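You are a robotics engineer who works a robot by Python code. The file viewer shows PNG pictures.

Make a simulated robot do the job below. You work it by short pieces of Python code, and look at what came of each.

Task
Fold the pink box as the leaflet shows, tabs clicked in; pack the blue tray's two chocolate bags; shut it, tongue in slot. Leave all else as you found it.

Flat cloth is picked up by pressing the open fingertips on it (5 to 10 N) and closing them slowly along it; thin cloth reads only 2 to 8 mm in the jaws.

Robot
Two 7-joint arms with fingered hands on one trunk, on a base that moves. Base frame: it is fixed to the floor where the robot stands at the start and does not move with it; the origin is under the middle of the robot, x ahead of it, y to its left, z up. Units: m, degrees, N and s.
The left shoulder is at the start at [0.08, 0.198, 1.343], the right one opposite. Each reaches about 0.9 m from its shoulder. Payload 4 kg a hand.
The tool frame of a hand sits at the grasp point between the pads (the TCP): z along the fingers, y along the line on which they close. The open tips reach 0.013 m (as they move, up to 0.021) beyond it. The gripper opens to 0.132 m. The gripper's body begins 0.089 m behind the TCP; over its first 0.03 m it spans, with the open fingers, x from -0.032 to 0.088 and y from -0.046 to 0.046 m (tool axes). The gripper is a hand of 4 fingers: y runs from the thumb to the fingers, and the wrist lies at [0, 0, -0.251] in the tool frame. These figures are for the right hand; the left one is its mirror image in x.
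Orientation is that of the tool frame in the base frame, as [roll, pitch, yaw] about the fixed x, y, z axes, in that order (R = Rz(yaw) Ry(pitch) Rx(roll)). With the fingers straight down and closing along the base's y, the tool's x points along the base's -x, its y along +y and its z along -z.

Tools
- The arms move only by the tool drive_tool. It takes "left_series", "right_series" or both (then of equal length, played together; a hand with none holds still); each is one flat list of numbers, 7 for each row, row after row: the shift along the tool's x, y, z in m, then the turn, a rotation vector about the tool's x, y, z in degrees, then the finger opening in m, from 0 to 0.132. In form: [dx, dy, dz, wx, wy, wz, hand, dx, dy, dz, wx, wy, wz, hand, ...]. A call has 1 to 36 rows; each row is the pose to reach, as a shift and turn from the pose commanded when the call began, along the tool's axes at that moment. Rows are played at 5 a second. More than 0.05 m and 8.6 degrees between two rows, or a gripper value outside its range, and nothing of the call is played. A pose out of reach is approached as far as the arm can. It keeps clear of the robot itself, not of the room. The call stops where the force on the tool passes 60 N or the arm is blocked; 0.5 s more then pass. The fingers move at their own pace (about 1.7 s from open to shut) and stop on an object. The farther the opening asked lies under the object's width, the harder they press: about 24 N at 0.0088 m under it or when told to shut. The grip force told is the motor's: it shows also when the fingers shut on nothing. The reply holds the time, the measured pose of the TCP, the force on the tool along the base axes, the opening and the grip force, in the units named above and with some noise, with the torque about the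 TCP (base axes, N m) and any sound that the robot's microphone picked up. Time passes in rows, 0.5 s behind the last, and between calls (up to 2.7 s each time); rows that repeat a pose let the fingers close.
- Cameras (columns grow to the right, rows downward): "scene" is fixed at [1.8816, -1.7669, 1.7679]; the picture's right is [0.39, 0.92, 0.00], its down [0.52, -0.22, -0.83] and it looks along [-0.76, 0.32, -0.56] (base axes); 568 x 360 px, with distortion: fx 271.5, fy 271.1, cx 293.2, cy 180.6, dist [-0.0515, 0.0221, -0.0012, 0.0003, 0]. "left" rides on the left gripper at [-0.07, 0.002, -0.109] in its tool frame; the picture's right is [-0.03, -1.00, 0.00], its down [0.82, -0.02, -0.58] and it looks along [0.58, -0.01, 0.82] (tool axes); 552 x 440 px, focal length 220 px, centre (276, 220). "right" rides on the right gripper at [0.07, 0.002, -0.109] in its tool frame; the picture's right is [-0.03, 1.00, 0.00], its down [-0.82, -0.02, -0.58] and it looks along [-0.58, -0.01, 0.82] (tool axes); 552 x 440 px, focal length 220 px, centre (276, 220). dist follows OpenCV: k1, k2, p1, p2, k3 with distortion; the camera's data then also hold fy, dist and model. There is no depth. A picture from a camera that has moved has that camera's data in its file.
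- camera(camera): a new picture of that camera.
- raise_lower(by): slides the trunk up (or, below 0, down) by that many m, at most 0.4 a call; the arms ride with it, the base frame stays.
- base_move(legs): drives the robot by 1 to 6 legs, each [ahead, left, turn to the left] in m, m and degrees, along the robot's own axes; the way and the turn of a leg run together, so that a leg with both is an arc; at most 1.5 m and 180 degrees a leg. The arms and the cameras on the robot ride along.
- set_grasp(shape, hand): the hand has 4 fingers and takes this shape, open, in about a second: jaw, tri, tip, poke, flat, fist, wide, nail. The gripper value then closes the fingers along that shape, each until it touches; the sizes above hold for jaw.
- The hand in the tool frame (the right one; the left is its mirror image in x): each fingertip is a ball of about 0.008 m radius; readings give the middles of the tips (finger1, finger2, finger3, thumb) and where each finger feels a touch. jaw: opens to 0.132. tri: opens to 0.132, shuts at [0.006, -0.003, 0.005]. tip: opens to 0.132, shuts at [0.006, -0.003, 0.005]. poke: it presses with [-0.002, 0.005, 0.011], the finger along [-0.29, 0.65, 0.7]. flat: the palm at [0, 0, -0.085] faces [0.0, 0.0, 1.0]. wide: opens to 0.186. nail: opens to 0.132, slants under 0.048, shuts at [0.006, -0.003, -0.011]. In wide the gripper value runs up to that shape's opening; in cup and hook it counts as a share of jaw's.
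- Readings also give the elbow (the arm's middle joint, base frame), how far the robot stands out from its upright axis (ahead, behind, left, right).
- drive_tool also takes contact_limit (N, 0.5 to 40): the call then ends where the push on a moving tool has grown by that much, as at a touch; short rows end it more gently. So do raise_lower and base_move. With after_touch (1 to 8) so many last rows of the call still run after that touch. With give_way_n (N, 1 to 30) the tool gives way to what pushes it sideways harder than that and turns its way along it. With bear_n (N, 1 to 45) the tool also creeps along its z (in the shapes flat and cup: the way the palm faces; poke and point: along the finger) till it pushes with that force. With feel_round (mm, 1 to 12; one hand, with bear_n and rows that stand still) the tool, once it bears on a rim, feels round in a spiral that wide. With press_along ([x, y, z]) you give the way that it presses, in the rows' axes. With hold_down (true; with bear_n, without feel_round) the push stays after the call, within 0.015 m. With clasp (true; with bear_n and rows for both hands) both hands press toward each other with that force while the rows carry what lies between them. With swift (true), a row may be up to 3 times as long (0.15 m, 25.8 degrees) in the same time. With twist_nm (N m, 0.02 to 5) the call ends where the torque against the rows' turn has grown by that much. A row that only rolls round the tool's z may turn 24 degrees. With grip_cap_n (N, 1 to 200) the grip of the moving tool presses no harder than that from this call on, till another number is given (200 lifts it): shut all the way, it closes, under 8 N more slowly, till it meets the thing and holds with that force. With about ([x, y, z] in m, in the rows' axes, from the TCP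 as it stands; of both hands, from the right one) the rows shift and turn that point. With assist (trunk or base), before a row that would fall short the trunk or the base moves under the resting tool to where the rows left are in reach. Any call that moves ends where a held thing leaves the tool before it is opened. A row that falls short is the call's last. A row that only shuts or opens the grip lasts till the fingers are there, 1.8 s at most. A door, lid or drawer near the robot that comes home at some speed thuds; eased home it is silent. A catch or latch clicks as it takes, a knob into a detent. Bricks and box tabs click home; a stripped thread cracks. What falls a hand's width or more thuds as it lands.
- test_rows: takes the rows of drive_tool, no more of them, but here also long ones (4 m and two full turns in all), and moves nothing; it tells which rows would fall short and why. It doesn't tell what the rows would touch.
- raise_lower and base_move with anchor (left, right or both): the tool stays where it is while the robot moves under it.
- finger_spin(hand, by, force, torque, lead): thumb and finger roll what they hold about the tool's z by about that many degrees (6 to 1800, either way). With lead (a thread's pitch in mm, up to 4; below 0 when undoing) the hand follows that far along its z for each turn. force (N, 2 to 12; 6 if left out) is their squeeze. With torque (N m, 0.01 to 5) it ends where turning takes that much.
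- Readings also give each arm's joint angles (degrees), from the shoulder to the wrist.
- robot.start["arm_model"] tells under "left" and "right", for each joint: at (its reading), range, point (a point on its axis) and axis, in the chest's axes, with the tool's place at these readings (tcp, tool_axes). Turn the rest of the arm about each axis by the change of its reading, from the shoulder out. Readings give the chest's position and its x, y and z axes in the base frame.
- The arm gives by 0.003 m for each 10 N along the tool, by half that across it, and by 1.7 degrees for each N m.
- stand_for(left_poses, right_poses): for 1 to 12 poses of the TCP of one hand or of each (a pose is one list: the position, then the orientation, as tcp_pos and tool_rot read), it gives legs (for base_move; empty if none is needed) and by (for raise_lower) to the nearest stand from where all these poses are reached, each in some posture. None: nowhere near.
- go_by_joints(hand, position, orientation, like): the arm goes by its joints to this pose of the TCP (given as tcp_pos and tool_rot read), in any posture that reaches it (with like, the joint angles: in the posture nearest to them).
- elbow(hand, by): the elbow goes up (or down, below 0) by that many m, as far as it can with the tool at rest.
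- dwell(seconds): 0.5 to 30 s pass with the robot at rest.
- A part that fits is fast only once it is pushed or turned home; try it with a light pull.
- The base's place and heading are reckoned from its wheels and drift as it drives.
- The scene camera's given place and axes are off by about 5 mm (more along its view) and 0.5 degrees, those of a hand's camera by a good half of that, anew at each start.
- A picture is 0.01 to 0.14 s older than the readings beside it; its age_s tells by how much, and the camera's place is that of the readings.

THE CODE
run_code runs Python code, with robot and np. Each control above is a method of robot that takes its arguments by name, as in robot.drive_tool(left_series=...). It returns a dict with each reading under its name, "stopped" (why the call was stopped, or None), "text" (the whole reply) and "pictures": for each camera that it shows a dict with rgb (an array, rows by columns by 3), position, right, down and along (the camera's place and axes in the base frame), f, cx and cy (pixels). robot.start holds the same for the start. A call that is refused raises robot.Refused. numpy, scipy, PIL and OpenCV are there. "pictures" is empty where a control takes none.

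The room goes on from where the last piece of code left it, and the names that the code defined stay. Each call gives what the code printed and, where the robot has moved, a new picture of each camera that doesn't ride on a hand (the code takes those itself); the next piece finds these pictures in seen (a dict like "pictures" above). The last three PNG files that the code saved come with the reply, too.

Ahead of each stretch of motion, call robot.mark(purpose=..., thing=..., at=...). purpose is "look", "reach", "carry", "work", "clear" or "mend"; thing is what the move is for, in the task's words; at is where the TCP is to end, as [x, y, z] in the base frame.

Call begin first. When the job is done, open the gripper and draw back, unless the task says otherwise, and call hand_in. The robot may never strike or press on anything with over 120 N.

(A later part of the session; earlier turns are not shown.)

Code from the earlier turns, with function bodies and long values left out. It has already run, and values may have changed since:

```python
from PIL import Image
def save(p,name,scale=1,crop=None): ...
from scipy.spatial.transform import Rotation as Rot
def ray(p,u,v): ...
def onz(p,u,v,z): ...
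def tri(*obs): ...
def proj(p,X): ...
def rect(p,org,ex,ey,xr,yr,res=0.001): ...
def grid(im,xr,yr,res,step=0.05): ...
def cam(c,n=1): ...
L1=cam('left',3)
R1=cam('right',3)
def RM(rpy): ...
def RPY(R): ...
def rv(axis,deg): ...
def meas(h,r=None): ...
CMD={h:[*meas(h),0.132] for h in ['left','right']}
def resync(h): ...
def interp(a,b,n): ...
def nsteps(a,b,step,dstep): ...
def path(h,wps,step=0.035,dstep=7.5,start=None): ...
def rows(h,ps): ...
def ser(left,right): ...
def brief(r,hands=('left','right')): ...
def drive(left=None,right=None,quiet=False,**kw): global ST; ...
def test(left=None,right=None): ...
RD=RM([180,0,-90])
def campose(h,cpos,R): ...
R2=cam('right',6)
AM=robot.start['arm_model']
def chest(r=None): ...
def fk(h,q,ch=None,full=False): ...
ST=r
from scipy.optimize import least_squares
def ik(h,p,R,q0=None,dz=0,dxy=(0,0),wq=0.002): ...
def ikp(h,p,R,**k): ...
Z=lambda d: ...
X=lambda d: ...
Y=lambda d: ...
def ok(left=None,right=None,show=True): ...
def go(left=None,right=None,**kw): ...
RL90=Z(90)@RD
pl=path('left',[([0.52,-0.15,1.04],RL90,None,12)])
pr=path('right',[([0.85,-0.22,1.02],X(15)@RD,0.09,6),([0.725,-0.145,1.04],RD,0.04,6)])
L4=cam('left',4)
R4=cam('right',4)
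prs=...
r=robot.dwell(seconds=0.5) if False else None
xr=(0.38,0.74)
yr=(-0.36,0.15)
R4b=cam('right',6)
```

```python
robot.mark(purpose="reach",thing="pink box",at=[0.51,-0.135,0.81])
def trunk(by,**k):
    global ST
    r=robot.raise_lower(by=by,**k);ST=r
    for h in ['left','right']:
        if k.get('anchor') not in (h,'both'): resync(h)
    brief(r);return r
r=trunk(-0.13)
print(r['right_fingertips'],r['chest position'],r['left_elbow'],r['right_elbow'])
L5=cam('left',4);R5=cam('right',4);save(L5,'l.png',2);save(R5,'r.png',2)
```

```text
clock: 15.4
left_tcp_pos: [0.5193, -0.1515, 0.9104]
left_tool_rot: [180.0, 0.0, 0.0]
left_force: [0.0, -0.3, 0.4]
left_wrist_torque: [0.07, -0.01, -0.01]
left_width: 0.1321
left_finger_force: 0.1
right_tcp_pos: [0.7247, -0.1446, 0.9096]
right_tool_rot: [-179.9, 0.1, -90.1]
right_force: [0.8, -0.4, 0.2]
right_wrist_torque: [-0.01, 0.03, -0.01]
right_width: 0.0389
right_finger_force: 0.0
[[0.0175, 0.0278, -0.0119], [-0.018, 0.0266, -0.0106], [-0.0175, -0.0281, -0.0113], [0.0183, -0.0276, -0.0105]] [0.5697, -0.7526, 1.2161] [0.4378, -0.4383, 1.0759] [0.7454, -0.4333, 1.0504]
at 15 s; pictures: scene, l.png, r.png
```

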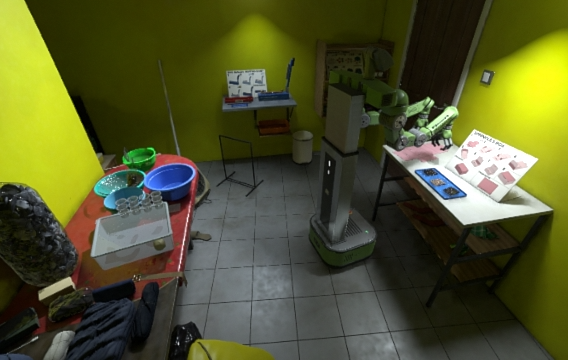

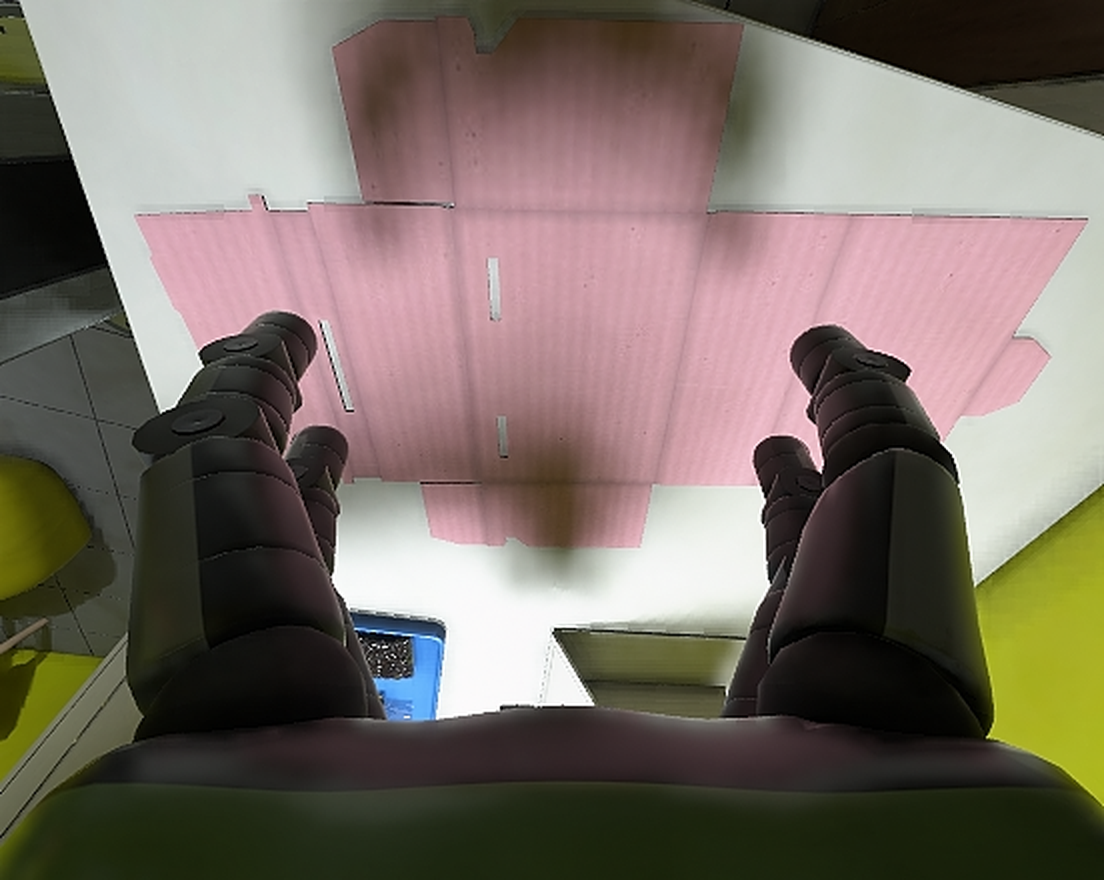

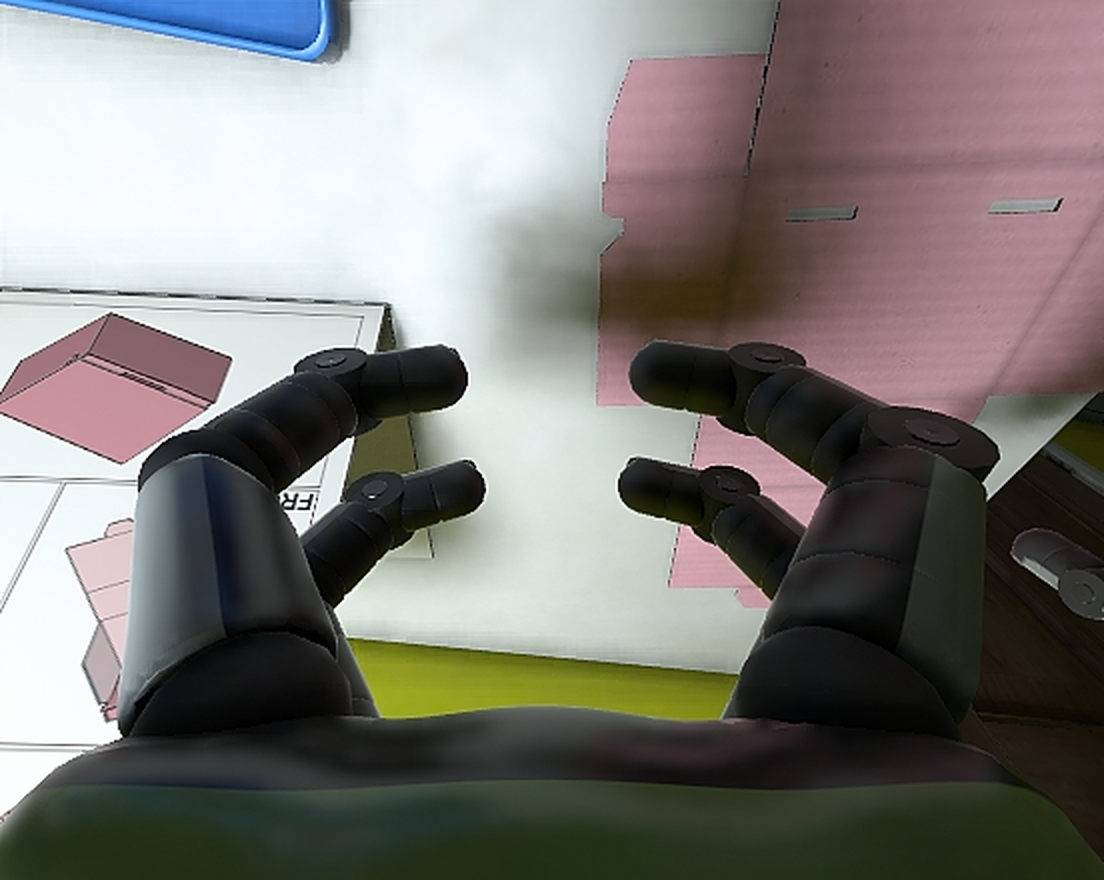

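```python
ZT=0.7965
RR5=Y(5)@RD
pl=path('left',[([0.505,-0.133,0.835],RL90,0.05,5),([0.505,-0.133,0.816],RL90,0.05,3)])
pr=path('right',[([0.688,-0.123,0.83],RR5,0.04,5),([0.688,-0.123,0.808],RR5,0.04,3)])
r=go(pl,pr)
print(r['left_fingertips'])
robot.mark(purpose="work",thing="pink box, hold the floor down",at=[0.505,-0.133,0.808])
r=drive(left=path('left',[(None,None,None,3)]),bear_n=8,hold_down=True)
print(r['left_fingertips'])
L6=cam('left',3);R6=cam('right',3);save(L6,'l.png',2);save(R6,'r.png',2)
```

```text
clock: 18.3
left_tcp_pos: [0.5049, -0.1343, 0.8159]
left_tool_rot: [180.0, 0.0, 0.0]
left_force: [-0.5, -0.3, 0.4]
left_wrist_torque: [0.03, -0.01, -0.01]
left_width: 0.0508
left_finger_force: 0.0
right_tcp_pos: [0.6875, -0.1227, 0.8081]
right_tool_rot: [175.1, -0.3, -89.9]
right_force: [-0.4, 0.5, -0.6]
right_wrist_torque: [0.0, 0.01, 0.01]
right_width: 0.0389
right_finger_force: 0.1
left joints allow a turn about the tool's z of: [150.0, -210.0]
right joints allow a turn about the tool's z of: [120.0, -230.0]
[[-0.0178, 0.0329, 0.0053], [0.0185, 0.033, 0.0059], [0.0185, -0.0327, 0.0047], [-0.0176, -0.0336, 0.0053]]
resync left
clock: 19.4
left_tcp_pos: [0.5046, -0.1327, 0.8162]
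left_tool_rot: [179.8, 0.0, 0.0]
left_force: [-1.5, -1.6, 9.2]
left_mean force: [-0.97, -1.37, 7.37]
left_still pressing with: 8
left_wrist_torque: [-0.12, 0.04, -0.03]
left_width: 0.0507
left_finger_force: 0.0
left_touch: [[-0.018, 0.034, 0.0134], [0.0169, 0.0339, 0.0139], [0.0182, -0.032, 0.0141], -]
right_tcp_pos: [0.6865, -0.124, 0.8084]
right_tool_rot: [175.1, -0.2, -89.9]
right_force: [0.6, -0.1, -1.1]
right_mean force: [0.26, 0.1, 0.02]
right_wrist_torque: [0.01, 0.01, -0.01]
right_width: 0.0389
right_finger_force: 0.1
left joints allow a turn about the tool's z of: [150.0, -210.0]
[[-0.0177, 0.0342, 0.0048], [0.0178, 0.034, 0.004], [0.0184, -0.0313, 0.0054], [-0.0176, -0.0336, 0.0053]]
at 19 s; pictures: scene, l.png, r.png
```

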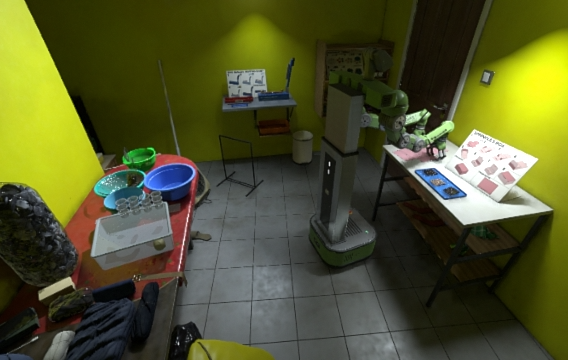

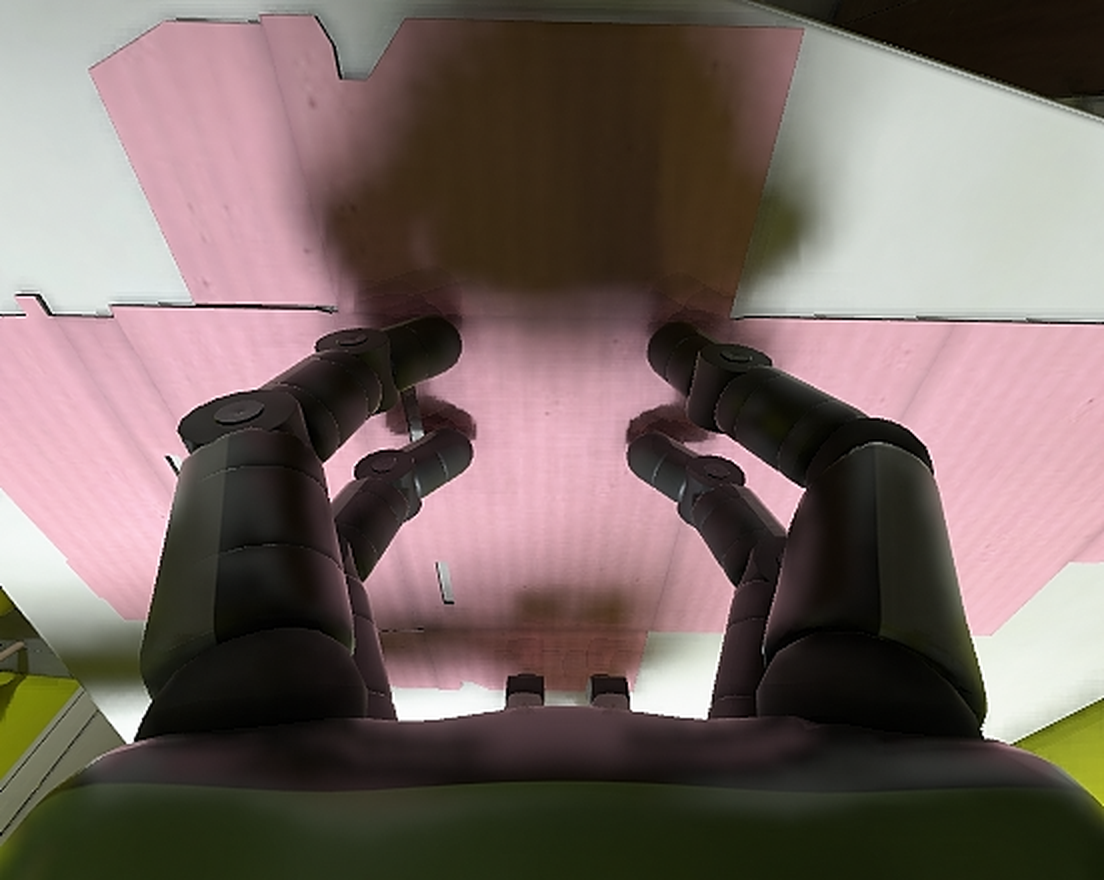

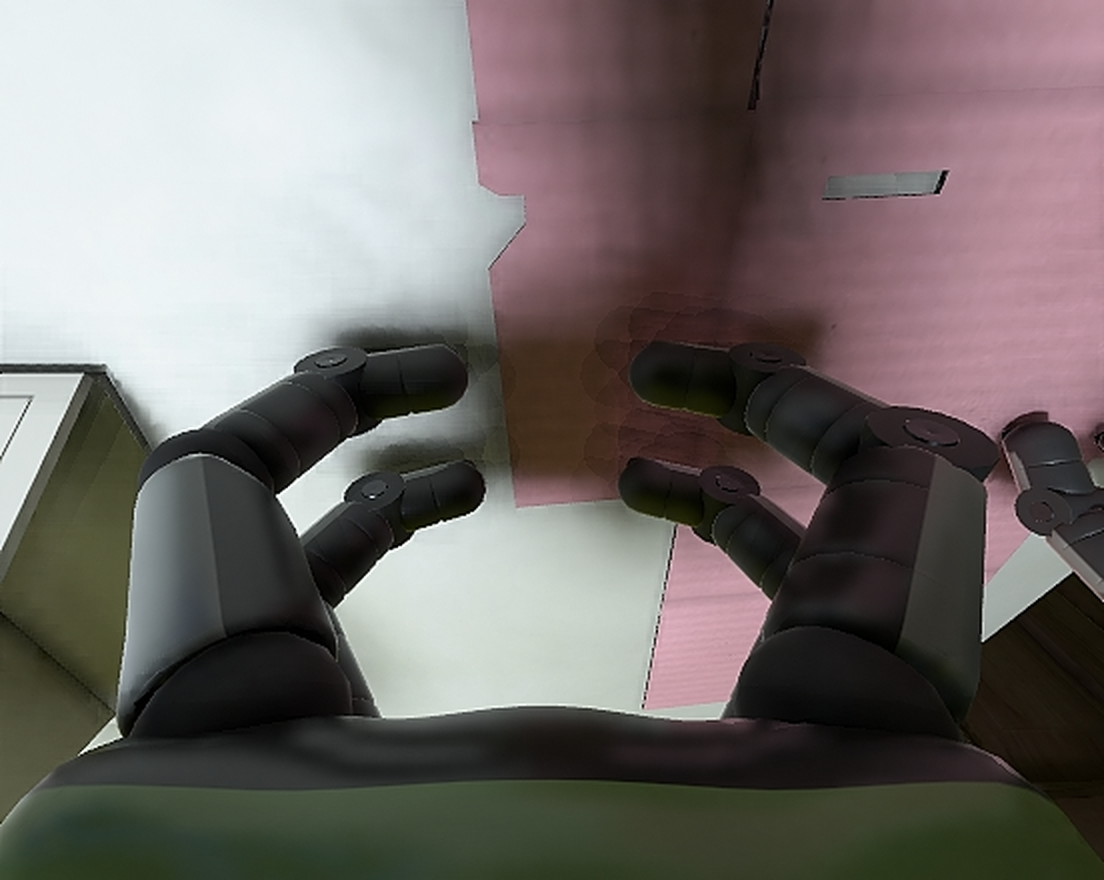

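```python
robot.mark(purpose="work",thing="pink box, right side wall",at=[0.67,-0.123,0.80])
r=drive(right=path('right',[(None,None,None,4)]),bear_n=3)
print(r['right_fingertips'])
p=CMD['right'][0]
r=drive(right=path('right',[(p+[-0.018,0,0],RR5,None,6)]),bear_n=3,press_along=list(CMD['right'][1].T@np.array([0,0,-1.])))
print(r['right_fingertips'])
L7=cam('left',3);R7=cam('right',3);save(L7,'l.png',5,(180,270,380,380));save(R7,'r.png',2)
```

```text
resync right
clock: 20.5
left_tcp_pos: [0.5046, -0.1329, 0.8163]
left_tool_rot: [179.8, 0.1, 0.0]
left_force: [-1.3, -2.9, 7.4]
left_mean force: [-0.44, -1.85, 7.99]
left_still pressing with: 8
left_wrist_torque: [-0.09, 0.02, 0.01]
left_width: 0.0513
left_finger_force: 0.0
left_touch: [[-0.0184, 0.0339, 0.0152], -, [0.0185, -0.0332, 0.0137], -]
right_tcp_pos: [0.6863, -0.1246, 0.8031]
right_tool_rot: [175.0, -0.3, -90.0]
right_force: [0.2, 0.5, -0.1]
right_mean force: [0.03, -0.09, -0.29]
right_wrist_torque: [0.0, 0.0, 0.02]
right_width: 0.0389
right_finger_force: 0.0
right joints allow a turn about the tool's z of: [120.0, -230.0]
[[0.0175, 0.0278, -0.0119], [-0.018, 0.0266, -0.0106], [-0.0175, -0.0281, -0.0113], [0.0183, -0.0276, -0.0105]]
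resync right
clock: 22.2
left_tcp_pos: [0.5045, -0.1325, 0.8162]
left_tool_rot: [-180.0, 0.1, 0.2]
left_force: [-2.0, -1.0, 7.2]
left_still pressing with: 8
left_wrist_torque: [-0.1, 0.02, -0.01]
left_width: 0.0506
left_finger_force: 0.1
left_touch: [[-0.0178, 0.0308, 0.0141], [0.0189, 0.0333, 0.0134], [0.0185, -0.0343, 0.0137], -]
right_tcp_pos: [0.6717, -0.1227, 0.8002]
right_tool_rot: [175.1, 0.1, -90.1]
right_force: [7.2, -0.3, 4.3]
right_wrist_torque: [-0.09, -0.1, -0.02]
right_width: 0.0399
right_finger_force: 5.9
right_touch: [-, -, [-0.0159, -0.025, -0.0023], [0.0209, -0.0288, -0.0027]]
right joints allow a turn about the tool's z of: [120.0, -230.0]
[[0.0186, 0.0251, -0.0115], [-0.0182, 0.0234, -0.012], [-0.0178, -0.0289, -0.0106], [0.0175, -0.0305, -0.0093]]
at 22 s; pictures: scene, l.png, r.png
```

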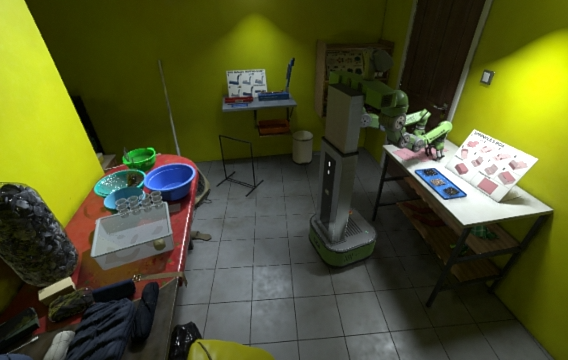

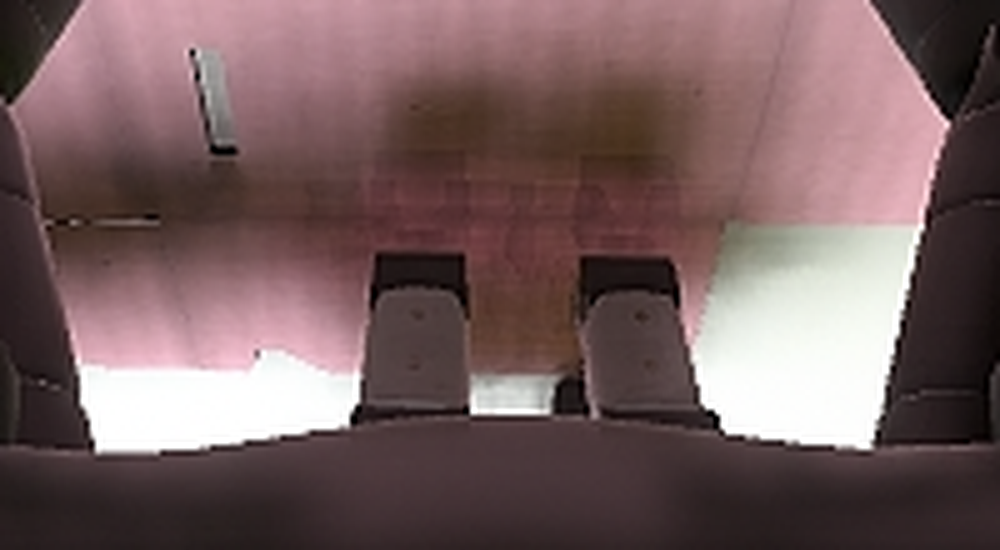

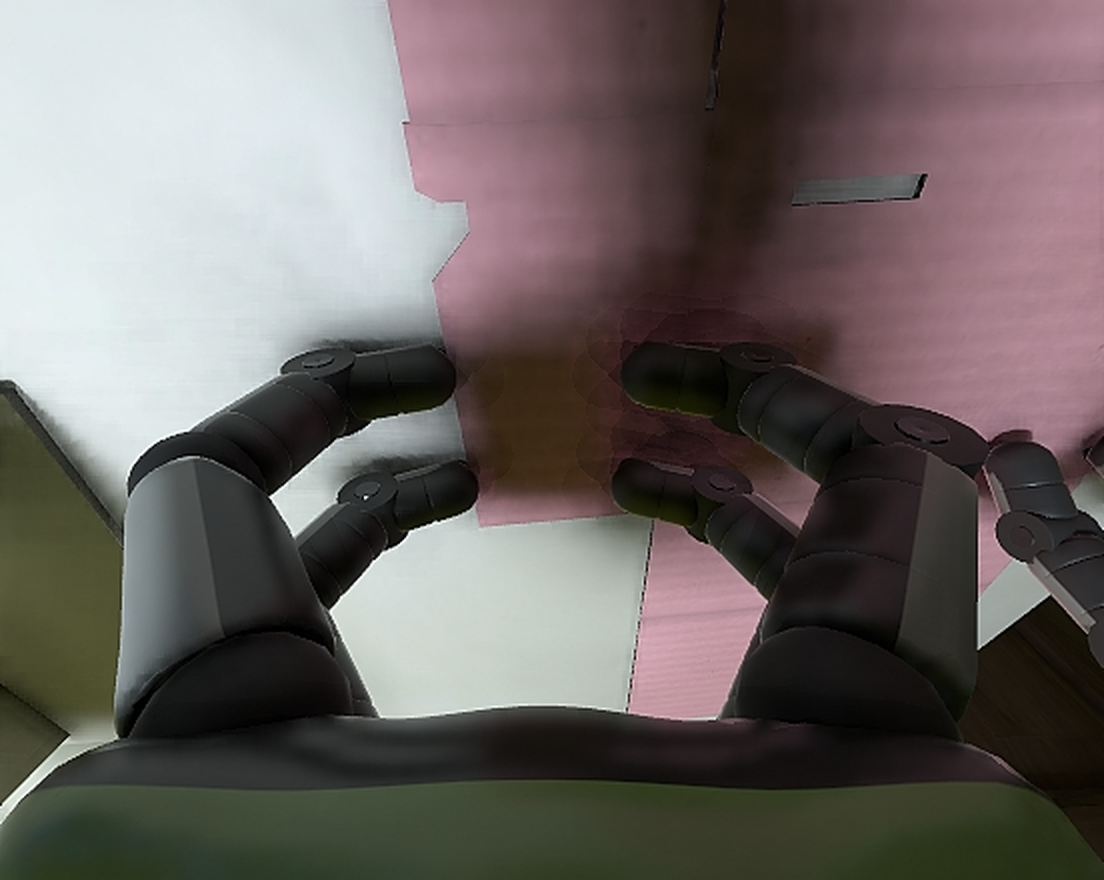

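```python
DIM=dict(W=0.160,D=0.114,Hs=0.062,E=0.039,Hf=0.064,Rm=0.0175,Hi=0.061,Hb=0.065,Ld=0.107,T=0.029,Wl=0.162,Wi=0.150)
def outline(d):
    w,e=d['W']/2,d['D']/2;segs=[]
    yi=-e-d['Hf']-d['Rm']-d['Hi'];yl=e+d['Hb']+d['Ld']
    for s in (1,-1):
        L=[((w+0.004,e),(w+d['Hs']-0.003,e),(0,1)),((w+d['Hs'],e-0.003),(w+d['Hs'],-e+0.036),(1,0)),((w+0.006,-e-d['E']),(w+0.048,-e-d['E']),(0,-1)),
           ((d['Wl']/2,e+0.004),(d['Wl']/2,yl-0.003),(1,0)),((0.03,yl),(d['Wl']/2-0.003,yl),(0,1)),((0,yl+d['T']),(0.011,yl+d['T']),(0,1)),
           ((0,yi),(0.025,yi),(0,-1)),((0.061,yi),(0.072,yi),(0,-1)),((d['Wi']/2,yi+0.002),(d['Wi']/2+0.0005,yi+0.012),(1,0))]
        for a,b,n in L: segs.append((np.array([s*a[0],a[1]]),np.array([s*b[0],b[1]]),np.array([s*n[0],n[1]])))
    return segs
from scipy.ndimage import map_coordinates
CAL={'left':np.zeros(6),'right':np.zeros(6)}
def cal(p,h,c=None):
    c=CAL[h] if c is None else c
    q=dict(p);A=np.stack([p['right'],p['down'],p['along']],1)
    U,_,Vt=np.linalg.svd(A);A=U@Vt
    q['position']=np.array(p['position'])+A@c[:3];B=A@Rot.from_rotvec(c[3:]).as_matrix()
    q['right'],q['down'],q['along']=B.T;return q
def toW(uv,pose,z=0.802):
    c,s=np.cos(pose[2]),np.sin(pose[2]);uv=np.atleast_2d(uv)
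    return np.stack([pose[0]+c*uv[:,0]-s*uv[:,1],pose[1]+s*uv[:,0]+c*uv[:,1],np.full(len(uv),z)],1)
def edgeobs(p,d,pose,rad=9):
    im=p['rgb'].astype(float);pk=(im[...,0]-im[...,1])/(im.sum(2)/3+15);br=im.mean(2);obs=[]
    for k,(a,b,n) in enumerate(outline(d)):
        m=max(2,int(np.linalg.norm(b-a)/0.005))
        for t in np.linspace(0,1,m):
            q=a+(b-a)*t;Xs=toW(np.array([q,q+n*0.001,q+(b-a)*0.01]),pose)
            if (Xs[0]-p['position'])@p['along']<0.03: continue
            u=proj(p,Xs);tg=u[2]-u[0];tg/=np.linalg.norm(tg);nn=np.array([-tg[1],tg[0]]);nn*=np.sign(nn@(u[1]-u[0]))
            ss=np.arange(-rad,rad+.01,0.25);pts=u[0]+ss[:,None]*nn
            if pts.min()<1 or pts[:,0].max()>550 or pts[:,1].max()>438: continue
            v=map_coordinates(pk,[pts[:,1],pts[:,0]],order=1);bb=map_coordinates(br,[pts[:,1],pts[:,0]],order=1)
            if v[:6].mean()<0.18 or abs(v[-6:].mean())>0.08 or bb[-6:].mean()<130 or bb[:6].mean()<80: continue
            th=(v[:6].mean()+v[-6:].mean())/2;i=np.where(v>th)[0].max()
            if i>=len(ss)-2: continue
            obs.append((k,t,pts[i]+nn*0.25*(v[i]-th)/(v[i]-v[i+1]),nn))
    return obs
views=[('left',L1),('left',L4),('left',L5),('left',L6),('left',L7),('right',R1),('right',R2),('right',R4),('right',R5),('right',R6),('right',R7)]
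pose=np.array([0.557,-0.1395,0.005]);keys=list(DIM)
for it in range(3):
    OB=[edgeobs(cal(p,h),DIM,pose,[9,6,4][it]) for h,p in views]
    def f(x):
        d=dict(zip(keys,x[15:]));sg=outline(d);res=[]
        for (h,p),ob in zip(views,OB):
            if not ob: continue
            q=cal(p,h,x[3:9] if h=='left' else x[9:15])
            u=proj(q,toW(np.array([sg[k][0]+(sg[k][1]-sg[k][0])*t for k,t,_,_ in ob]),x[:3]))
            res.append(((u-np.array([o[2] for o in ob]))*np.array([o[3] for o in ob])).sum(1))
        f.res=res
        return np.r_[np.concatenate(res),x[3:15]/np.tile([.003]*3+[.006]*3,2)*1.5,(x[15:]-D0)/0.003]
    D0=np.array([DIM[k] for k in keys])
    s=least_squares(f,np.r_[pose,CAL['left'],CAL['right'],D0],loss='soft_l1',x_scale=0.002)
    pose=s.x[:3];CAL['left']=s.x[3:9];CAL['right']=s.x[9:15];DIM=dict(zip(keys,s.x[15:]));f(s.x)
    print([len(o) for o in OB],[round(float(np.std(r_)),2) for r_ in f.res])
print(pose,CAL,{k:round(float(v),4) for k,v in DIM.items()})
xr=(0.39,0.73);yr=(-0.36,0.14)
Image.fromarray(np.hstack([grid(rect(cal(p,h),[0,0,0.802],[1,0,0],[0,1,0],xr,yr,0.0005),xr,yr,0.0005) for h,p in [('left',L5),('right',R7)]])).save('b.png')
```

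```text
[15, 146, 102, 59, 55, 30, 52, 75, 45, 39, 38] [0.34, 0.43, 0.7, 0.71, 2.01, 0.48, 1.18, 0.65, 0.77, 0.52, 1.2]
[18, 152, 101, 62, 59, 33, 71, 84, 50, 47, 39] [0.32, 0.48, 0.52, 0.66, 1.97, 0.24, 0.49, 0.7, 0.72, 0.58, 1.26]
[18, 154, 103, 63, 44, 34, 85, 79, 51, 48, 37] [0.3, 0.49, 0.39, 0.47, 1.12, 0.2, 0.47, 0.68, 0.63, 0.6, 1.01]
[ 0.5589 -0.1394  0.0094] {'left': array([-0.003 ,  0.0009,  0.0008, -0.0025,  0.0074,  0.0019]), 'right': array([ 0.0011, -0.0008,  0.0023, -0.003 ,  0.0041,  0.0001])} {'W': 0.1598, 'D': 0.1119, 'Hs': 0.0611, 'E': 0.0387, 'Hf': 0.0634, 'Rm': 0.0169, 'Hi': 0.0604, 'Hb': 0.0654, 'Ld': 0.1074, 'T': 0.0277, 'Wl': 0.1602, 'Wi': 0.1478}
at 22 s; pictures: b.png
```

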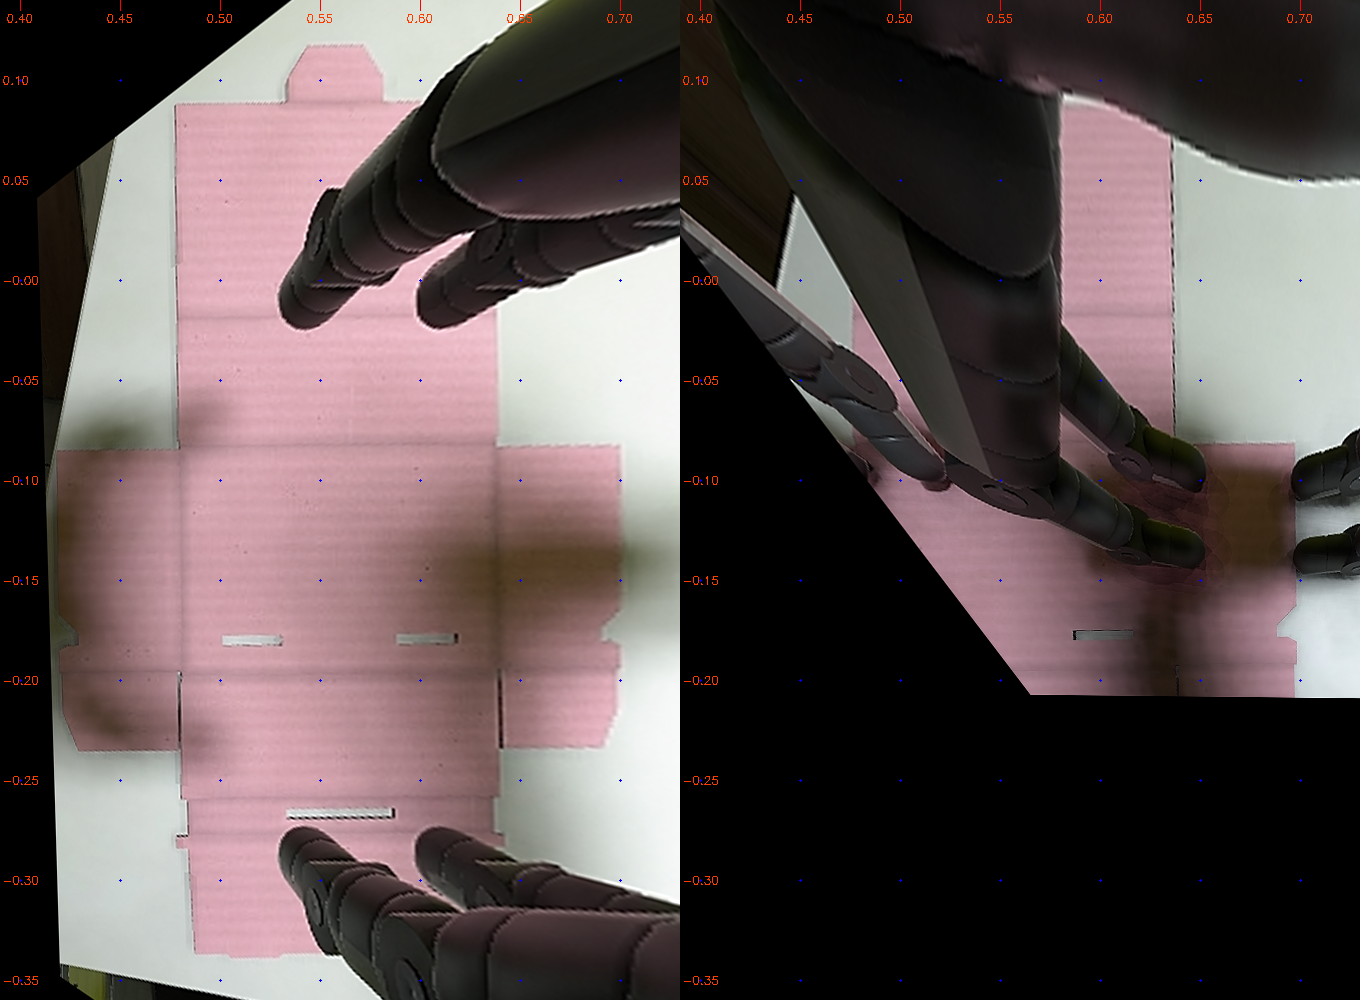

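```python
for k,v in dict(W=0.1595,D=0.1135,Hs=0.061,Hf=0.063,Rm=0.017,Hi=0.0605,Hb=0.064,Ld=0.1075,T=0.0285).items(): DIM[k]=v
p0=CMD['right'][0].copy();R0=CMD['right'][1].copy()
def arcR(th,comp=0.003):
    t=np.radians(th);Rr=0.061
    return p0+np.array([Rr*(np.cos(t)-1)-comp*np.cos(t)+0.0048,0,Rr*np.sin(t)-comp*np.sin(t)+0.0013])
r=drive(right=path('right',[(arcR(t,c),R0,None,1) for t,c in [(2,0.0048),(5,0.0045),(10,0.004),(17,0.0035),(24,0.003),(30,0.003)]]))
print(r['right_fingertips'])
L8=cam('left',2);R8=cam('right',2);save(L8,'l.png',5,(180,270,380,380));save(R8,'r.png',2)
```

```text
resync right
clock: 23.7
left_tcp_pos: [0.5039, -0.1311, 0.8171]
left_tool_rot: [180.0, -0.1, 0.0]
left_force: [-2.1, 0.7, 9.2]
left_still pressing with: 8
left_wrist_torque: [-0.19, -0.01, -0.02]
left_width: 0.0506
left_finger_force: 0.1
left_touch: [[-0.0187, 0.0322, 0.0135], [0.0188, 0.0327, 0.0153], [0.0177, -0.0323, 0.015], -]
right_tcp_pos: [0.6679, -0.1223, 0.8135]
right_tool_rot: [174.8, 0.0, -90.1]
right_force: [-0.9, 0.3, 0.7]
right_wrist_torque: [0.02, -0.02, -0.02]
right_width: 0.0381
right_finger_force: 0.0
right joints allow a turn about the tool's z of: [120.0, -230.0]
stopped in row 6 (right hand): the held thing left the tool; the commanded pose is now the measured one
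[[0.0181, 0.0273, -0.0104], [-0.0177, 0.0286, -0.0112], [-0.019, -0.0265, -0.0107], [0.018, -0.0283, -0.0115]]
at 24 s; pictures: scene, l.png, r.png
```

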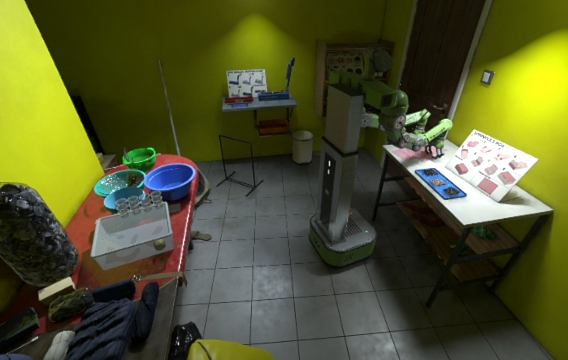

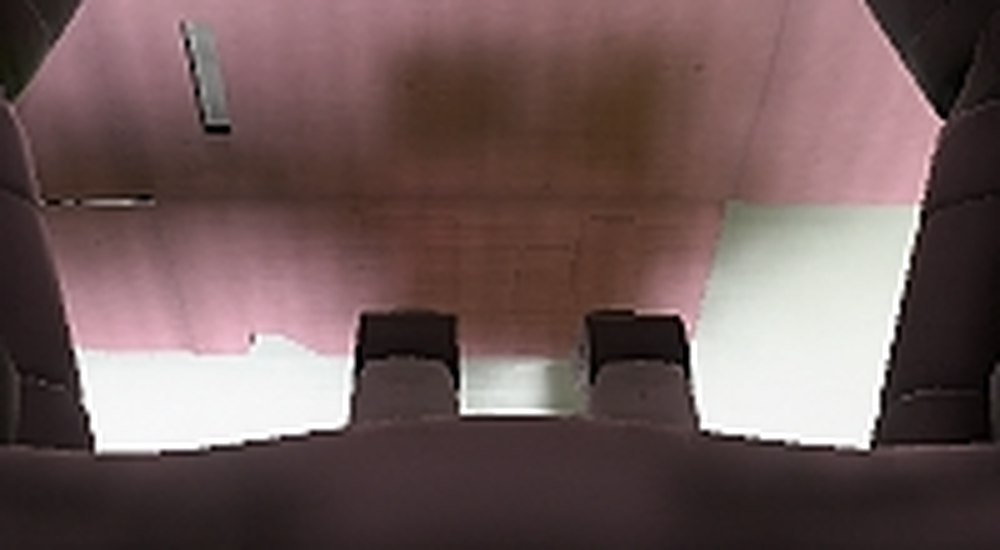

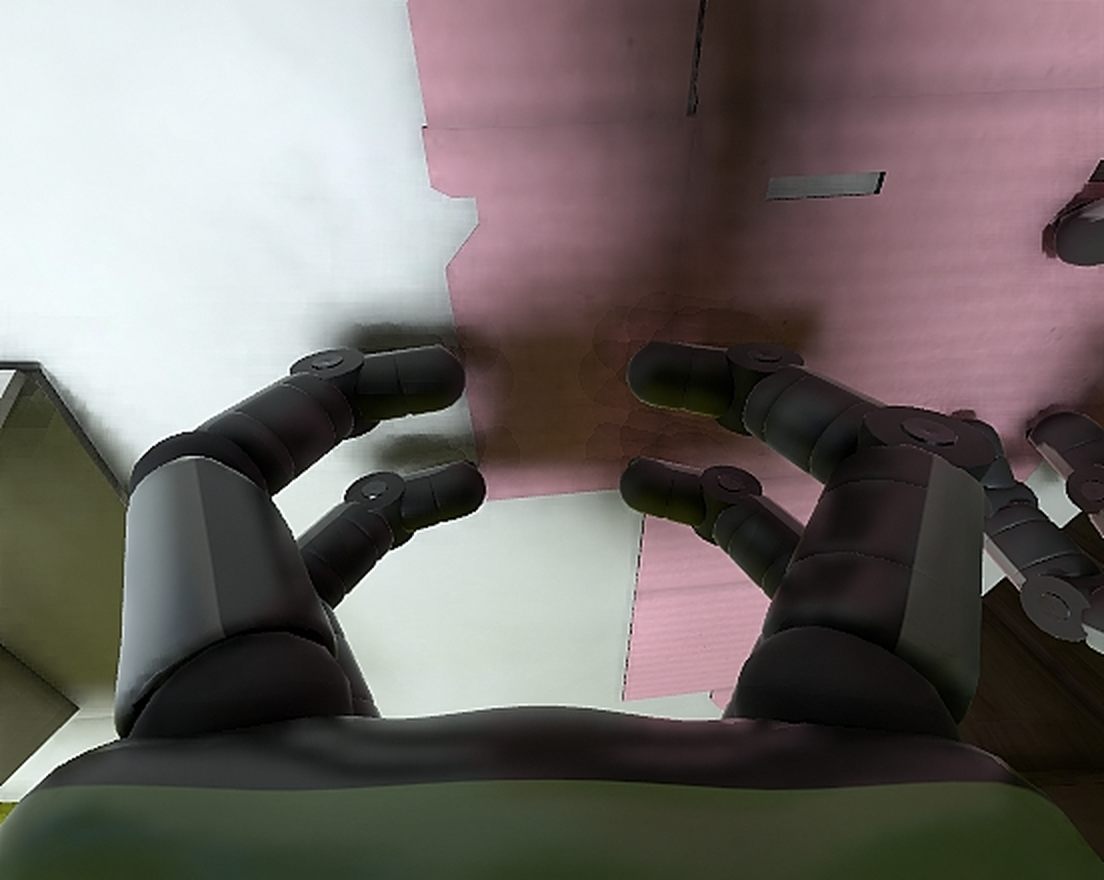

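```python
def fitflat(vs,pose0,skip=()):
    pz=np.array(pose0,float)
    for rad in (10,6,4):
        OB=[[o for o in edgeobs(cal(p,h),DIM,pz,rad) if o[0] not in skip] for h,p in vs];sg=outline(DIM)
        def f(x):
            res=[]
            for (h,p),ob in zip(vs,OB):
                if not ob: continue
                u=proj(cal(p,h),toW(np.array([sg[k][0]+(sg[k][1]-sg[k][0])*t for k,t,_,_ in ob]),x))
                res.append(((u-np.array([o[2] for o in ob]))*np.array([o[3] for o in ob])).sum(1))
            return np.concatenate(res)
        s=least_squares(f,pz,loss='soft_l1',x_scale=0.002);pz=s.x
    return pz,len(s.fun),np.std(s.fun)
for n,h,p in [('L5','left',L5),('L6','left',L6),('L7','left',L7),('L8','left',L8),('R5','right',R5),('R6','right',R6),('R7','right',R7),('R8','right',R8)]:
    print(n,fitflat([(h,p)],pose))
xr=(0.39,0.73);yr=(-0.30,0.0)
Image.fromarray(np.vstack([np.hstack([grid(rect(cal(p,h),[0,0,0.802],[1,0,0],[0,1,0],xr,yr,0.0005),xr,yr,0.0005) for h,p in row]) for row in [[('left',L6),('right',R6)],[('left',L8),('right',R8)]]])).save('b.png')
save(R7,'r.png',10,(170,155,270,275))
```

```text
L5 (array([ 0.559 , -0.1393,  0.0072]), 99, np.float64(0.31998610832373486))
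L6 (array([ 0.5588, -0.1387,  0.0082]), 64, np.float64(0.6532414253815843))
L7 (array([ 0.5562, -0.1379,  0.0089]), 60, np.float64(0.6429278039212686))
L8 (array([ 0.549 , -0.138 ,  0.0088]), 59, np.float64(0.5898665346534862))
R5 (array([ 0.5596, -0.1385,  0.0105]), 48, np.float64(0.5078936804332371))
R6 (array([ 0.5588, -0.1401,  0.0058]), 50, np.float64(0.34109546447143324))
R7 (array([ 0.5571, -0.1389,  0.0051]), 38, np.float64(0.2824788477562535))
R8 (array([ 0.551 , -0.1395,  0.011 ]), 46, np.float64(0.4397159298693404))
at 24 s; pictures: b.png, r.png
```

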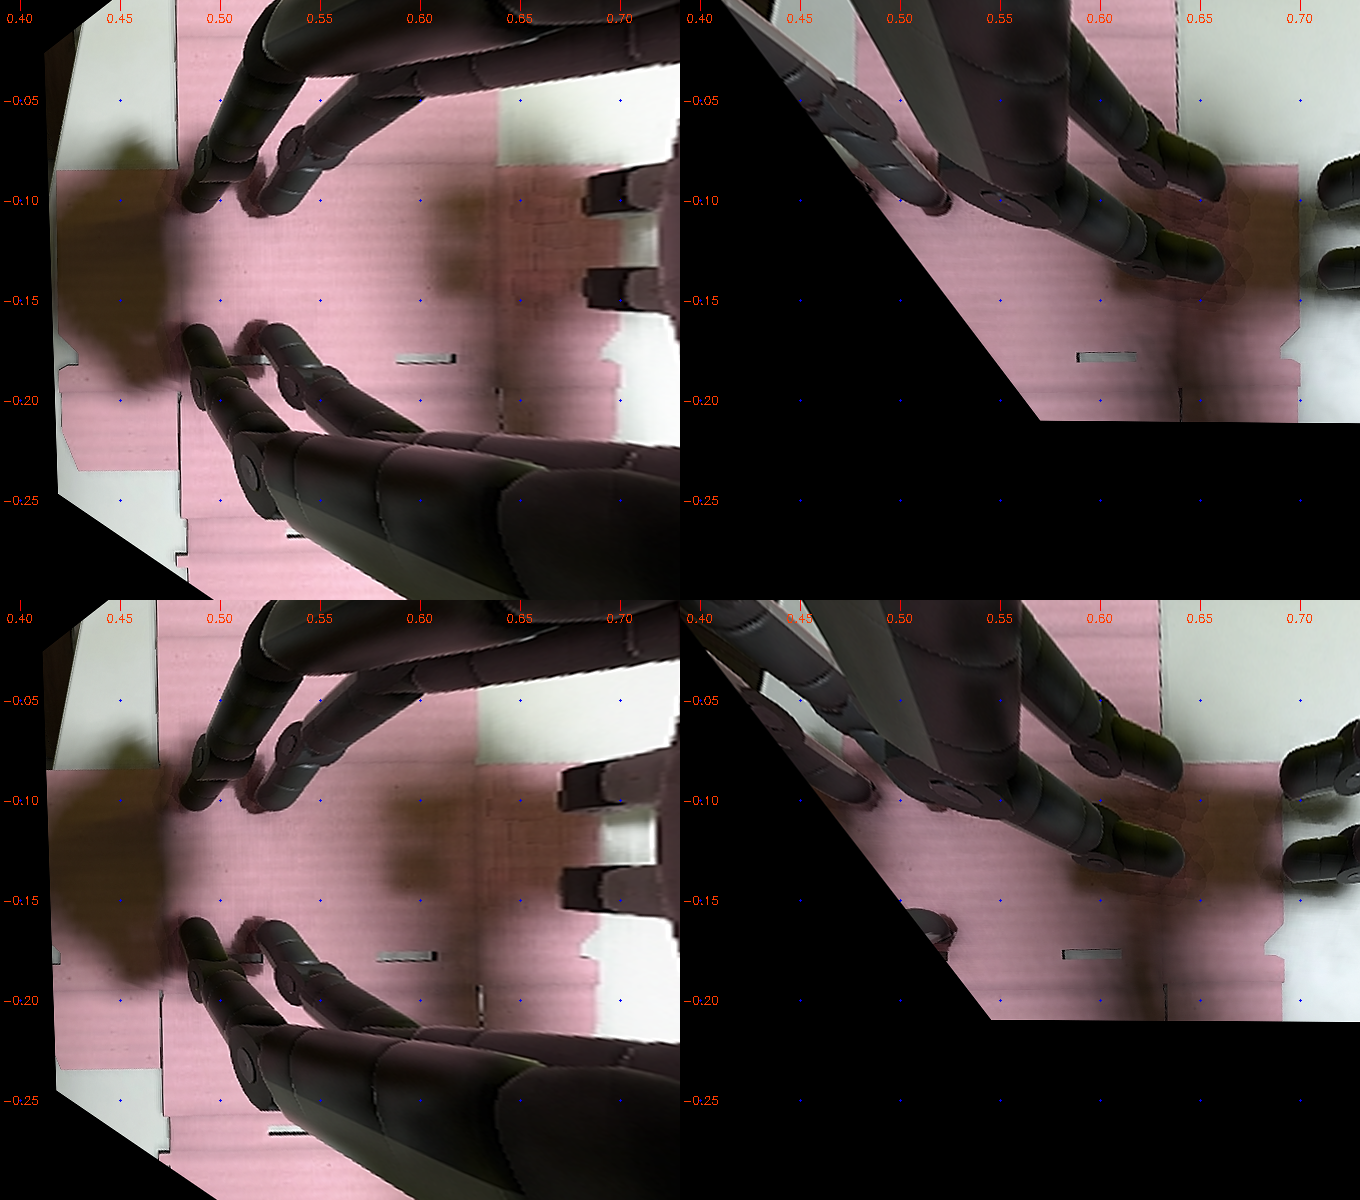

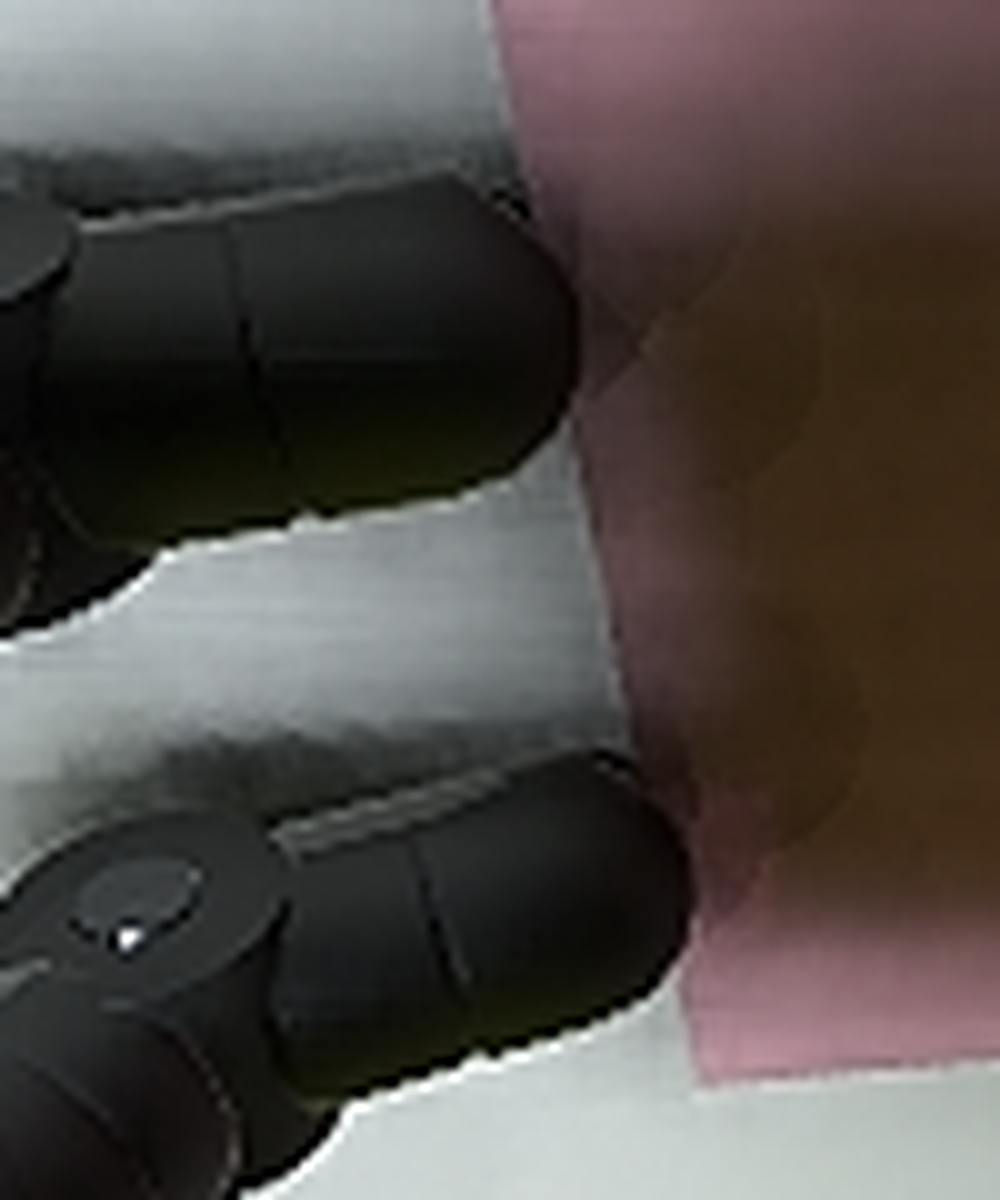

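```python
import time
def toolpt(h,u,v,xp):
    s=1 if h=='right' else -1
    o=np.array([0.07*s,0.002,-0.109]);rt=np.array([-0.03,1.0*s,0]);dn=np.array([-0.82*s,-0.02,-0.58]);al=np.array([-0.58*s,-0.01,0.82])
    p=dict(position=o,right=rt,down=dn,along=al,f=219.5,cx=276,cy=220);p=cal(p,h)
    o,d=ray(p,u/2,v/2);return o+d*(xp*s-o[0])/d[0]
print('open jaw L: dip',toolpt('left',240,344,0.027),'pip',toolpt('left',197,421,0.029),'tip',toolpt('left',283,342,0.018))
print('open jaw L other: dip',toolpt('left',868,360,0.027),'tip',toolpt('left',822,355,0.018))
print('open jaw R: dip',toolpt('right',858,348,0.027),'pip',toolpt('right',902,425,0.029),'tip',toolpt('right',817,344,0.018))
print('0.05 jaw L: dip',toolpt('left',350,340,0.027),'pip',toolpt('left',240,411,0.029),'tip',toolpt('left',432,344,0.018))
print('nail R: dip',toolpt('right',764,356,0.027),'pip',toolpt('right',928,432,0.029),'tip',toolpt('right',662,374,0.018))
print('nail R thumb: dip',toolpt('right',330,360,0.027),'tip',toolpt('right',436,378,0.018))
save(R4,'r.png',14,(490,250,552,320))
save(R8,'r2.png',9,(450,90,552,340))
```

```text
open jaw L: dip [-0.027   0.0736 -0.0153] pip [-0.029   0.0601 -0.0498] tip [-0.018   0.0778  0.0069]
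open jaw L other: dip [-0.027  -0.07   -0.0157] tip [-0.018  -0.0744  0.0071]
open jaw R: dip [ 0.027   0.0719 -0.014 ] pip [ 0.029   0.0588 -0.0481] tip [0.018  0.0769 0.009 ]
0.05 jaw L: dip [-0.027   0.0504 -0.0115] pip [-0.029   0.0552 -0.0465] tip [-0.018   0.0368  0.0081]
nail R: dip [ 0.027   0.0495 -0.017 ] pip [ 0.029   0.0614 -0.0502] tip [ 0.018   0.0302 -0.007 ]
nail R thumb: dip [ 0.027  -0.0484 -0.0136] tip [ 0.018  -0.0272 -0.0062]
at 24 s; pictures: r.png
```

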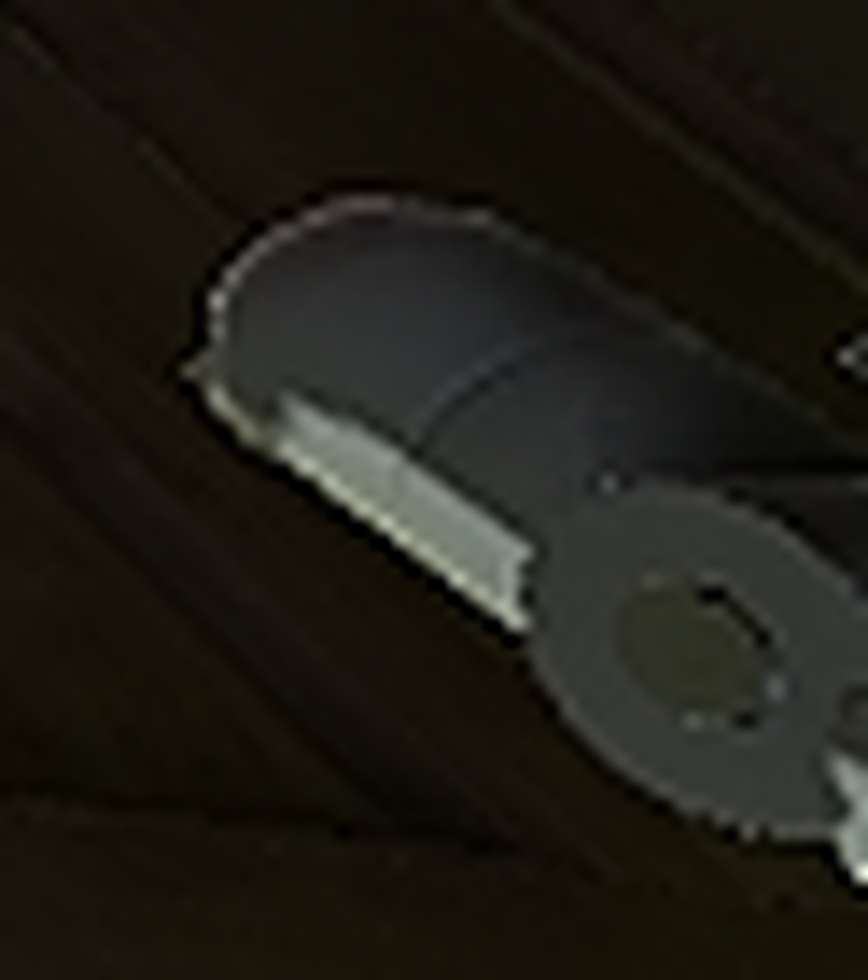

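```python
robot.mark(purpose="mend",thing="pink box, hold it with the pads",at=[0.503,-0.139,0.815])
pl=path('left',[([0.504,-0.134,0.823],RL90,0.07,1),([0.503,-0.139,0.823],RL90,0.132,3),([0.503,-0.139,0.817],RL90,0.132,3)])
pr=path('right',[([0.674,-0.123,0.811],RR5,0.04,2),([0.674,-0.123,0.8015],RR5,0.04,4)])
r=go(pl,pr,quiet=True)
r=drive(left=path('left',[(None,None,None,5)]),bear_n=18,hold_down=True)
print(r['left_fingertips'])
```

```text
resync left
clock: 27.1
left_tcp_pos: [0.5036, -0.1386, 0.8128]
left_tool_rot: [-179.6, -0.1, 0.1]
left_force: [-1.9, -3.1, 19.2]
left_mean force: [-1.34, -0.64, 15.02]
left_still pressing with: 18
left_wrist_torque: [-0.23, 0.02, -0.09]
left_width: 0.1316
left_finger_force: 0.0
left_touch: [[-0.0196, 0.0805, 0.0102], [0.0178, 0.0785, 0.0109], [0.0179, -0.074, 0.0115], [-0.0189, -0.0751, 0.0109]]
right_tcp_pos: [0.6755, -0.1263, 0.8025]
right_tool_rot: [174.8, 0.0, -90.1]
right_force: [-0.3, -1.1, 0.1]
right_mean force: [0.18, 0.13, 0.34]
right_wrist_torque: [-0.01, -0.01, -0.01]
right_width: 0.0384
right_finger_force: 0.1
left joints allow a turn about the tool's z of: [150.0, -210.0]
[[-0.0177, 0.0767, 0.003], [0.0184, 0.0761, 0.0051], [0.0177, -0.0738, 0.0064], [-0.0193, -0.0742, 0.0062]]
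at 27 s; pictures: scene
```

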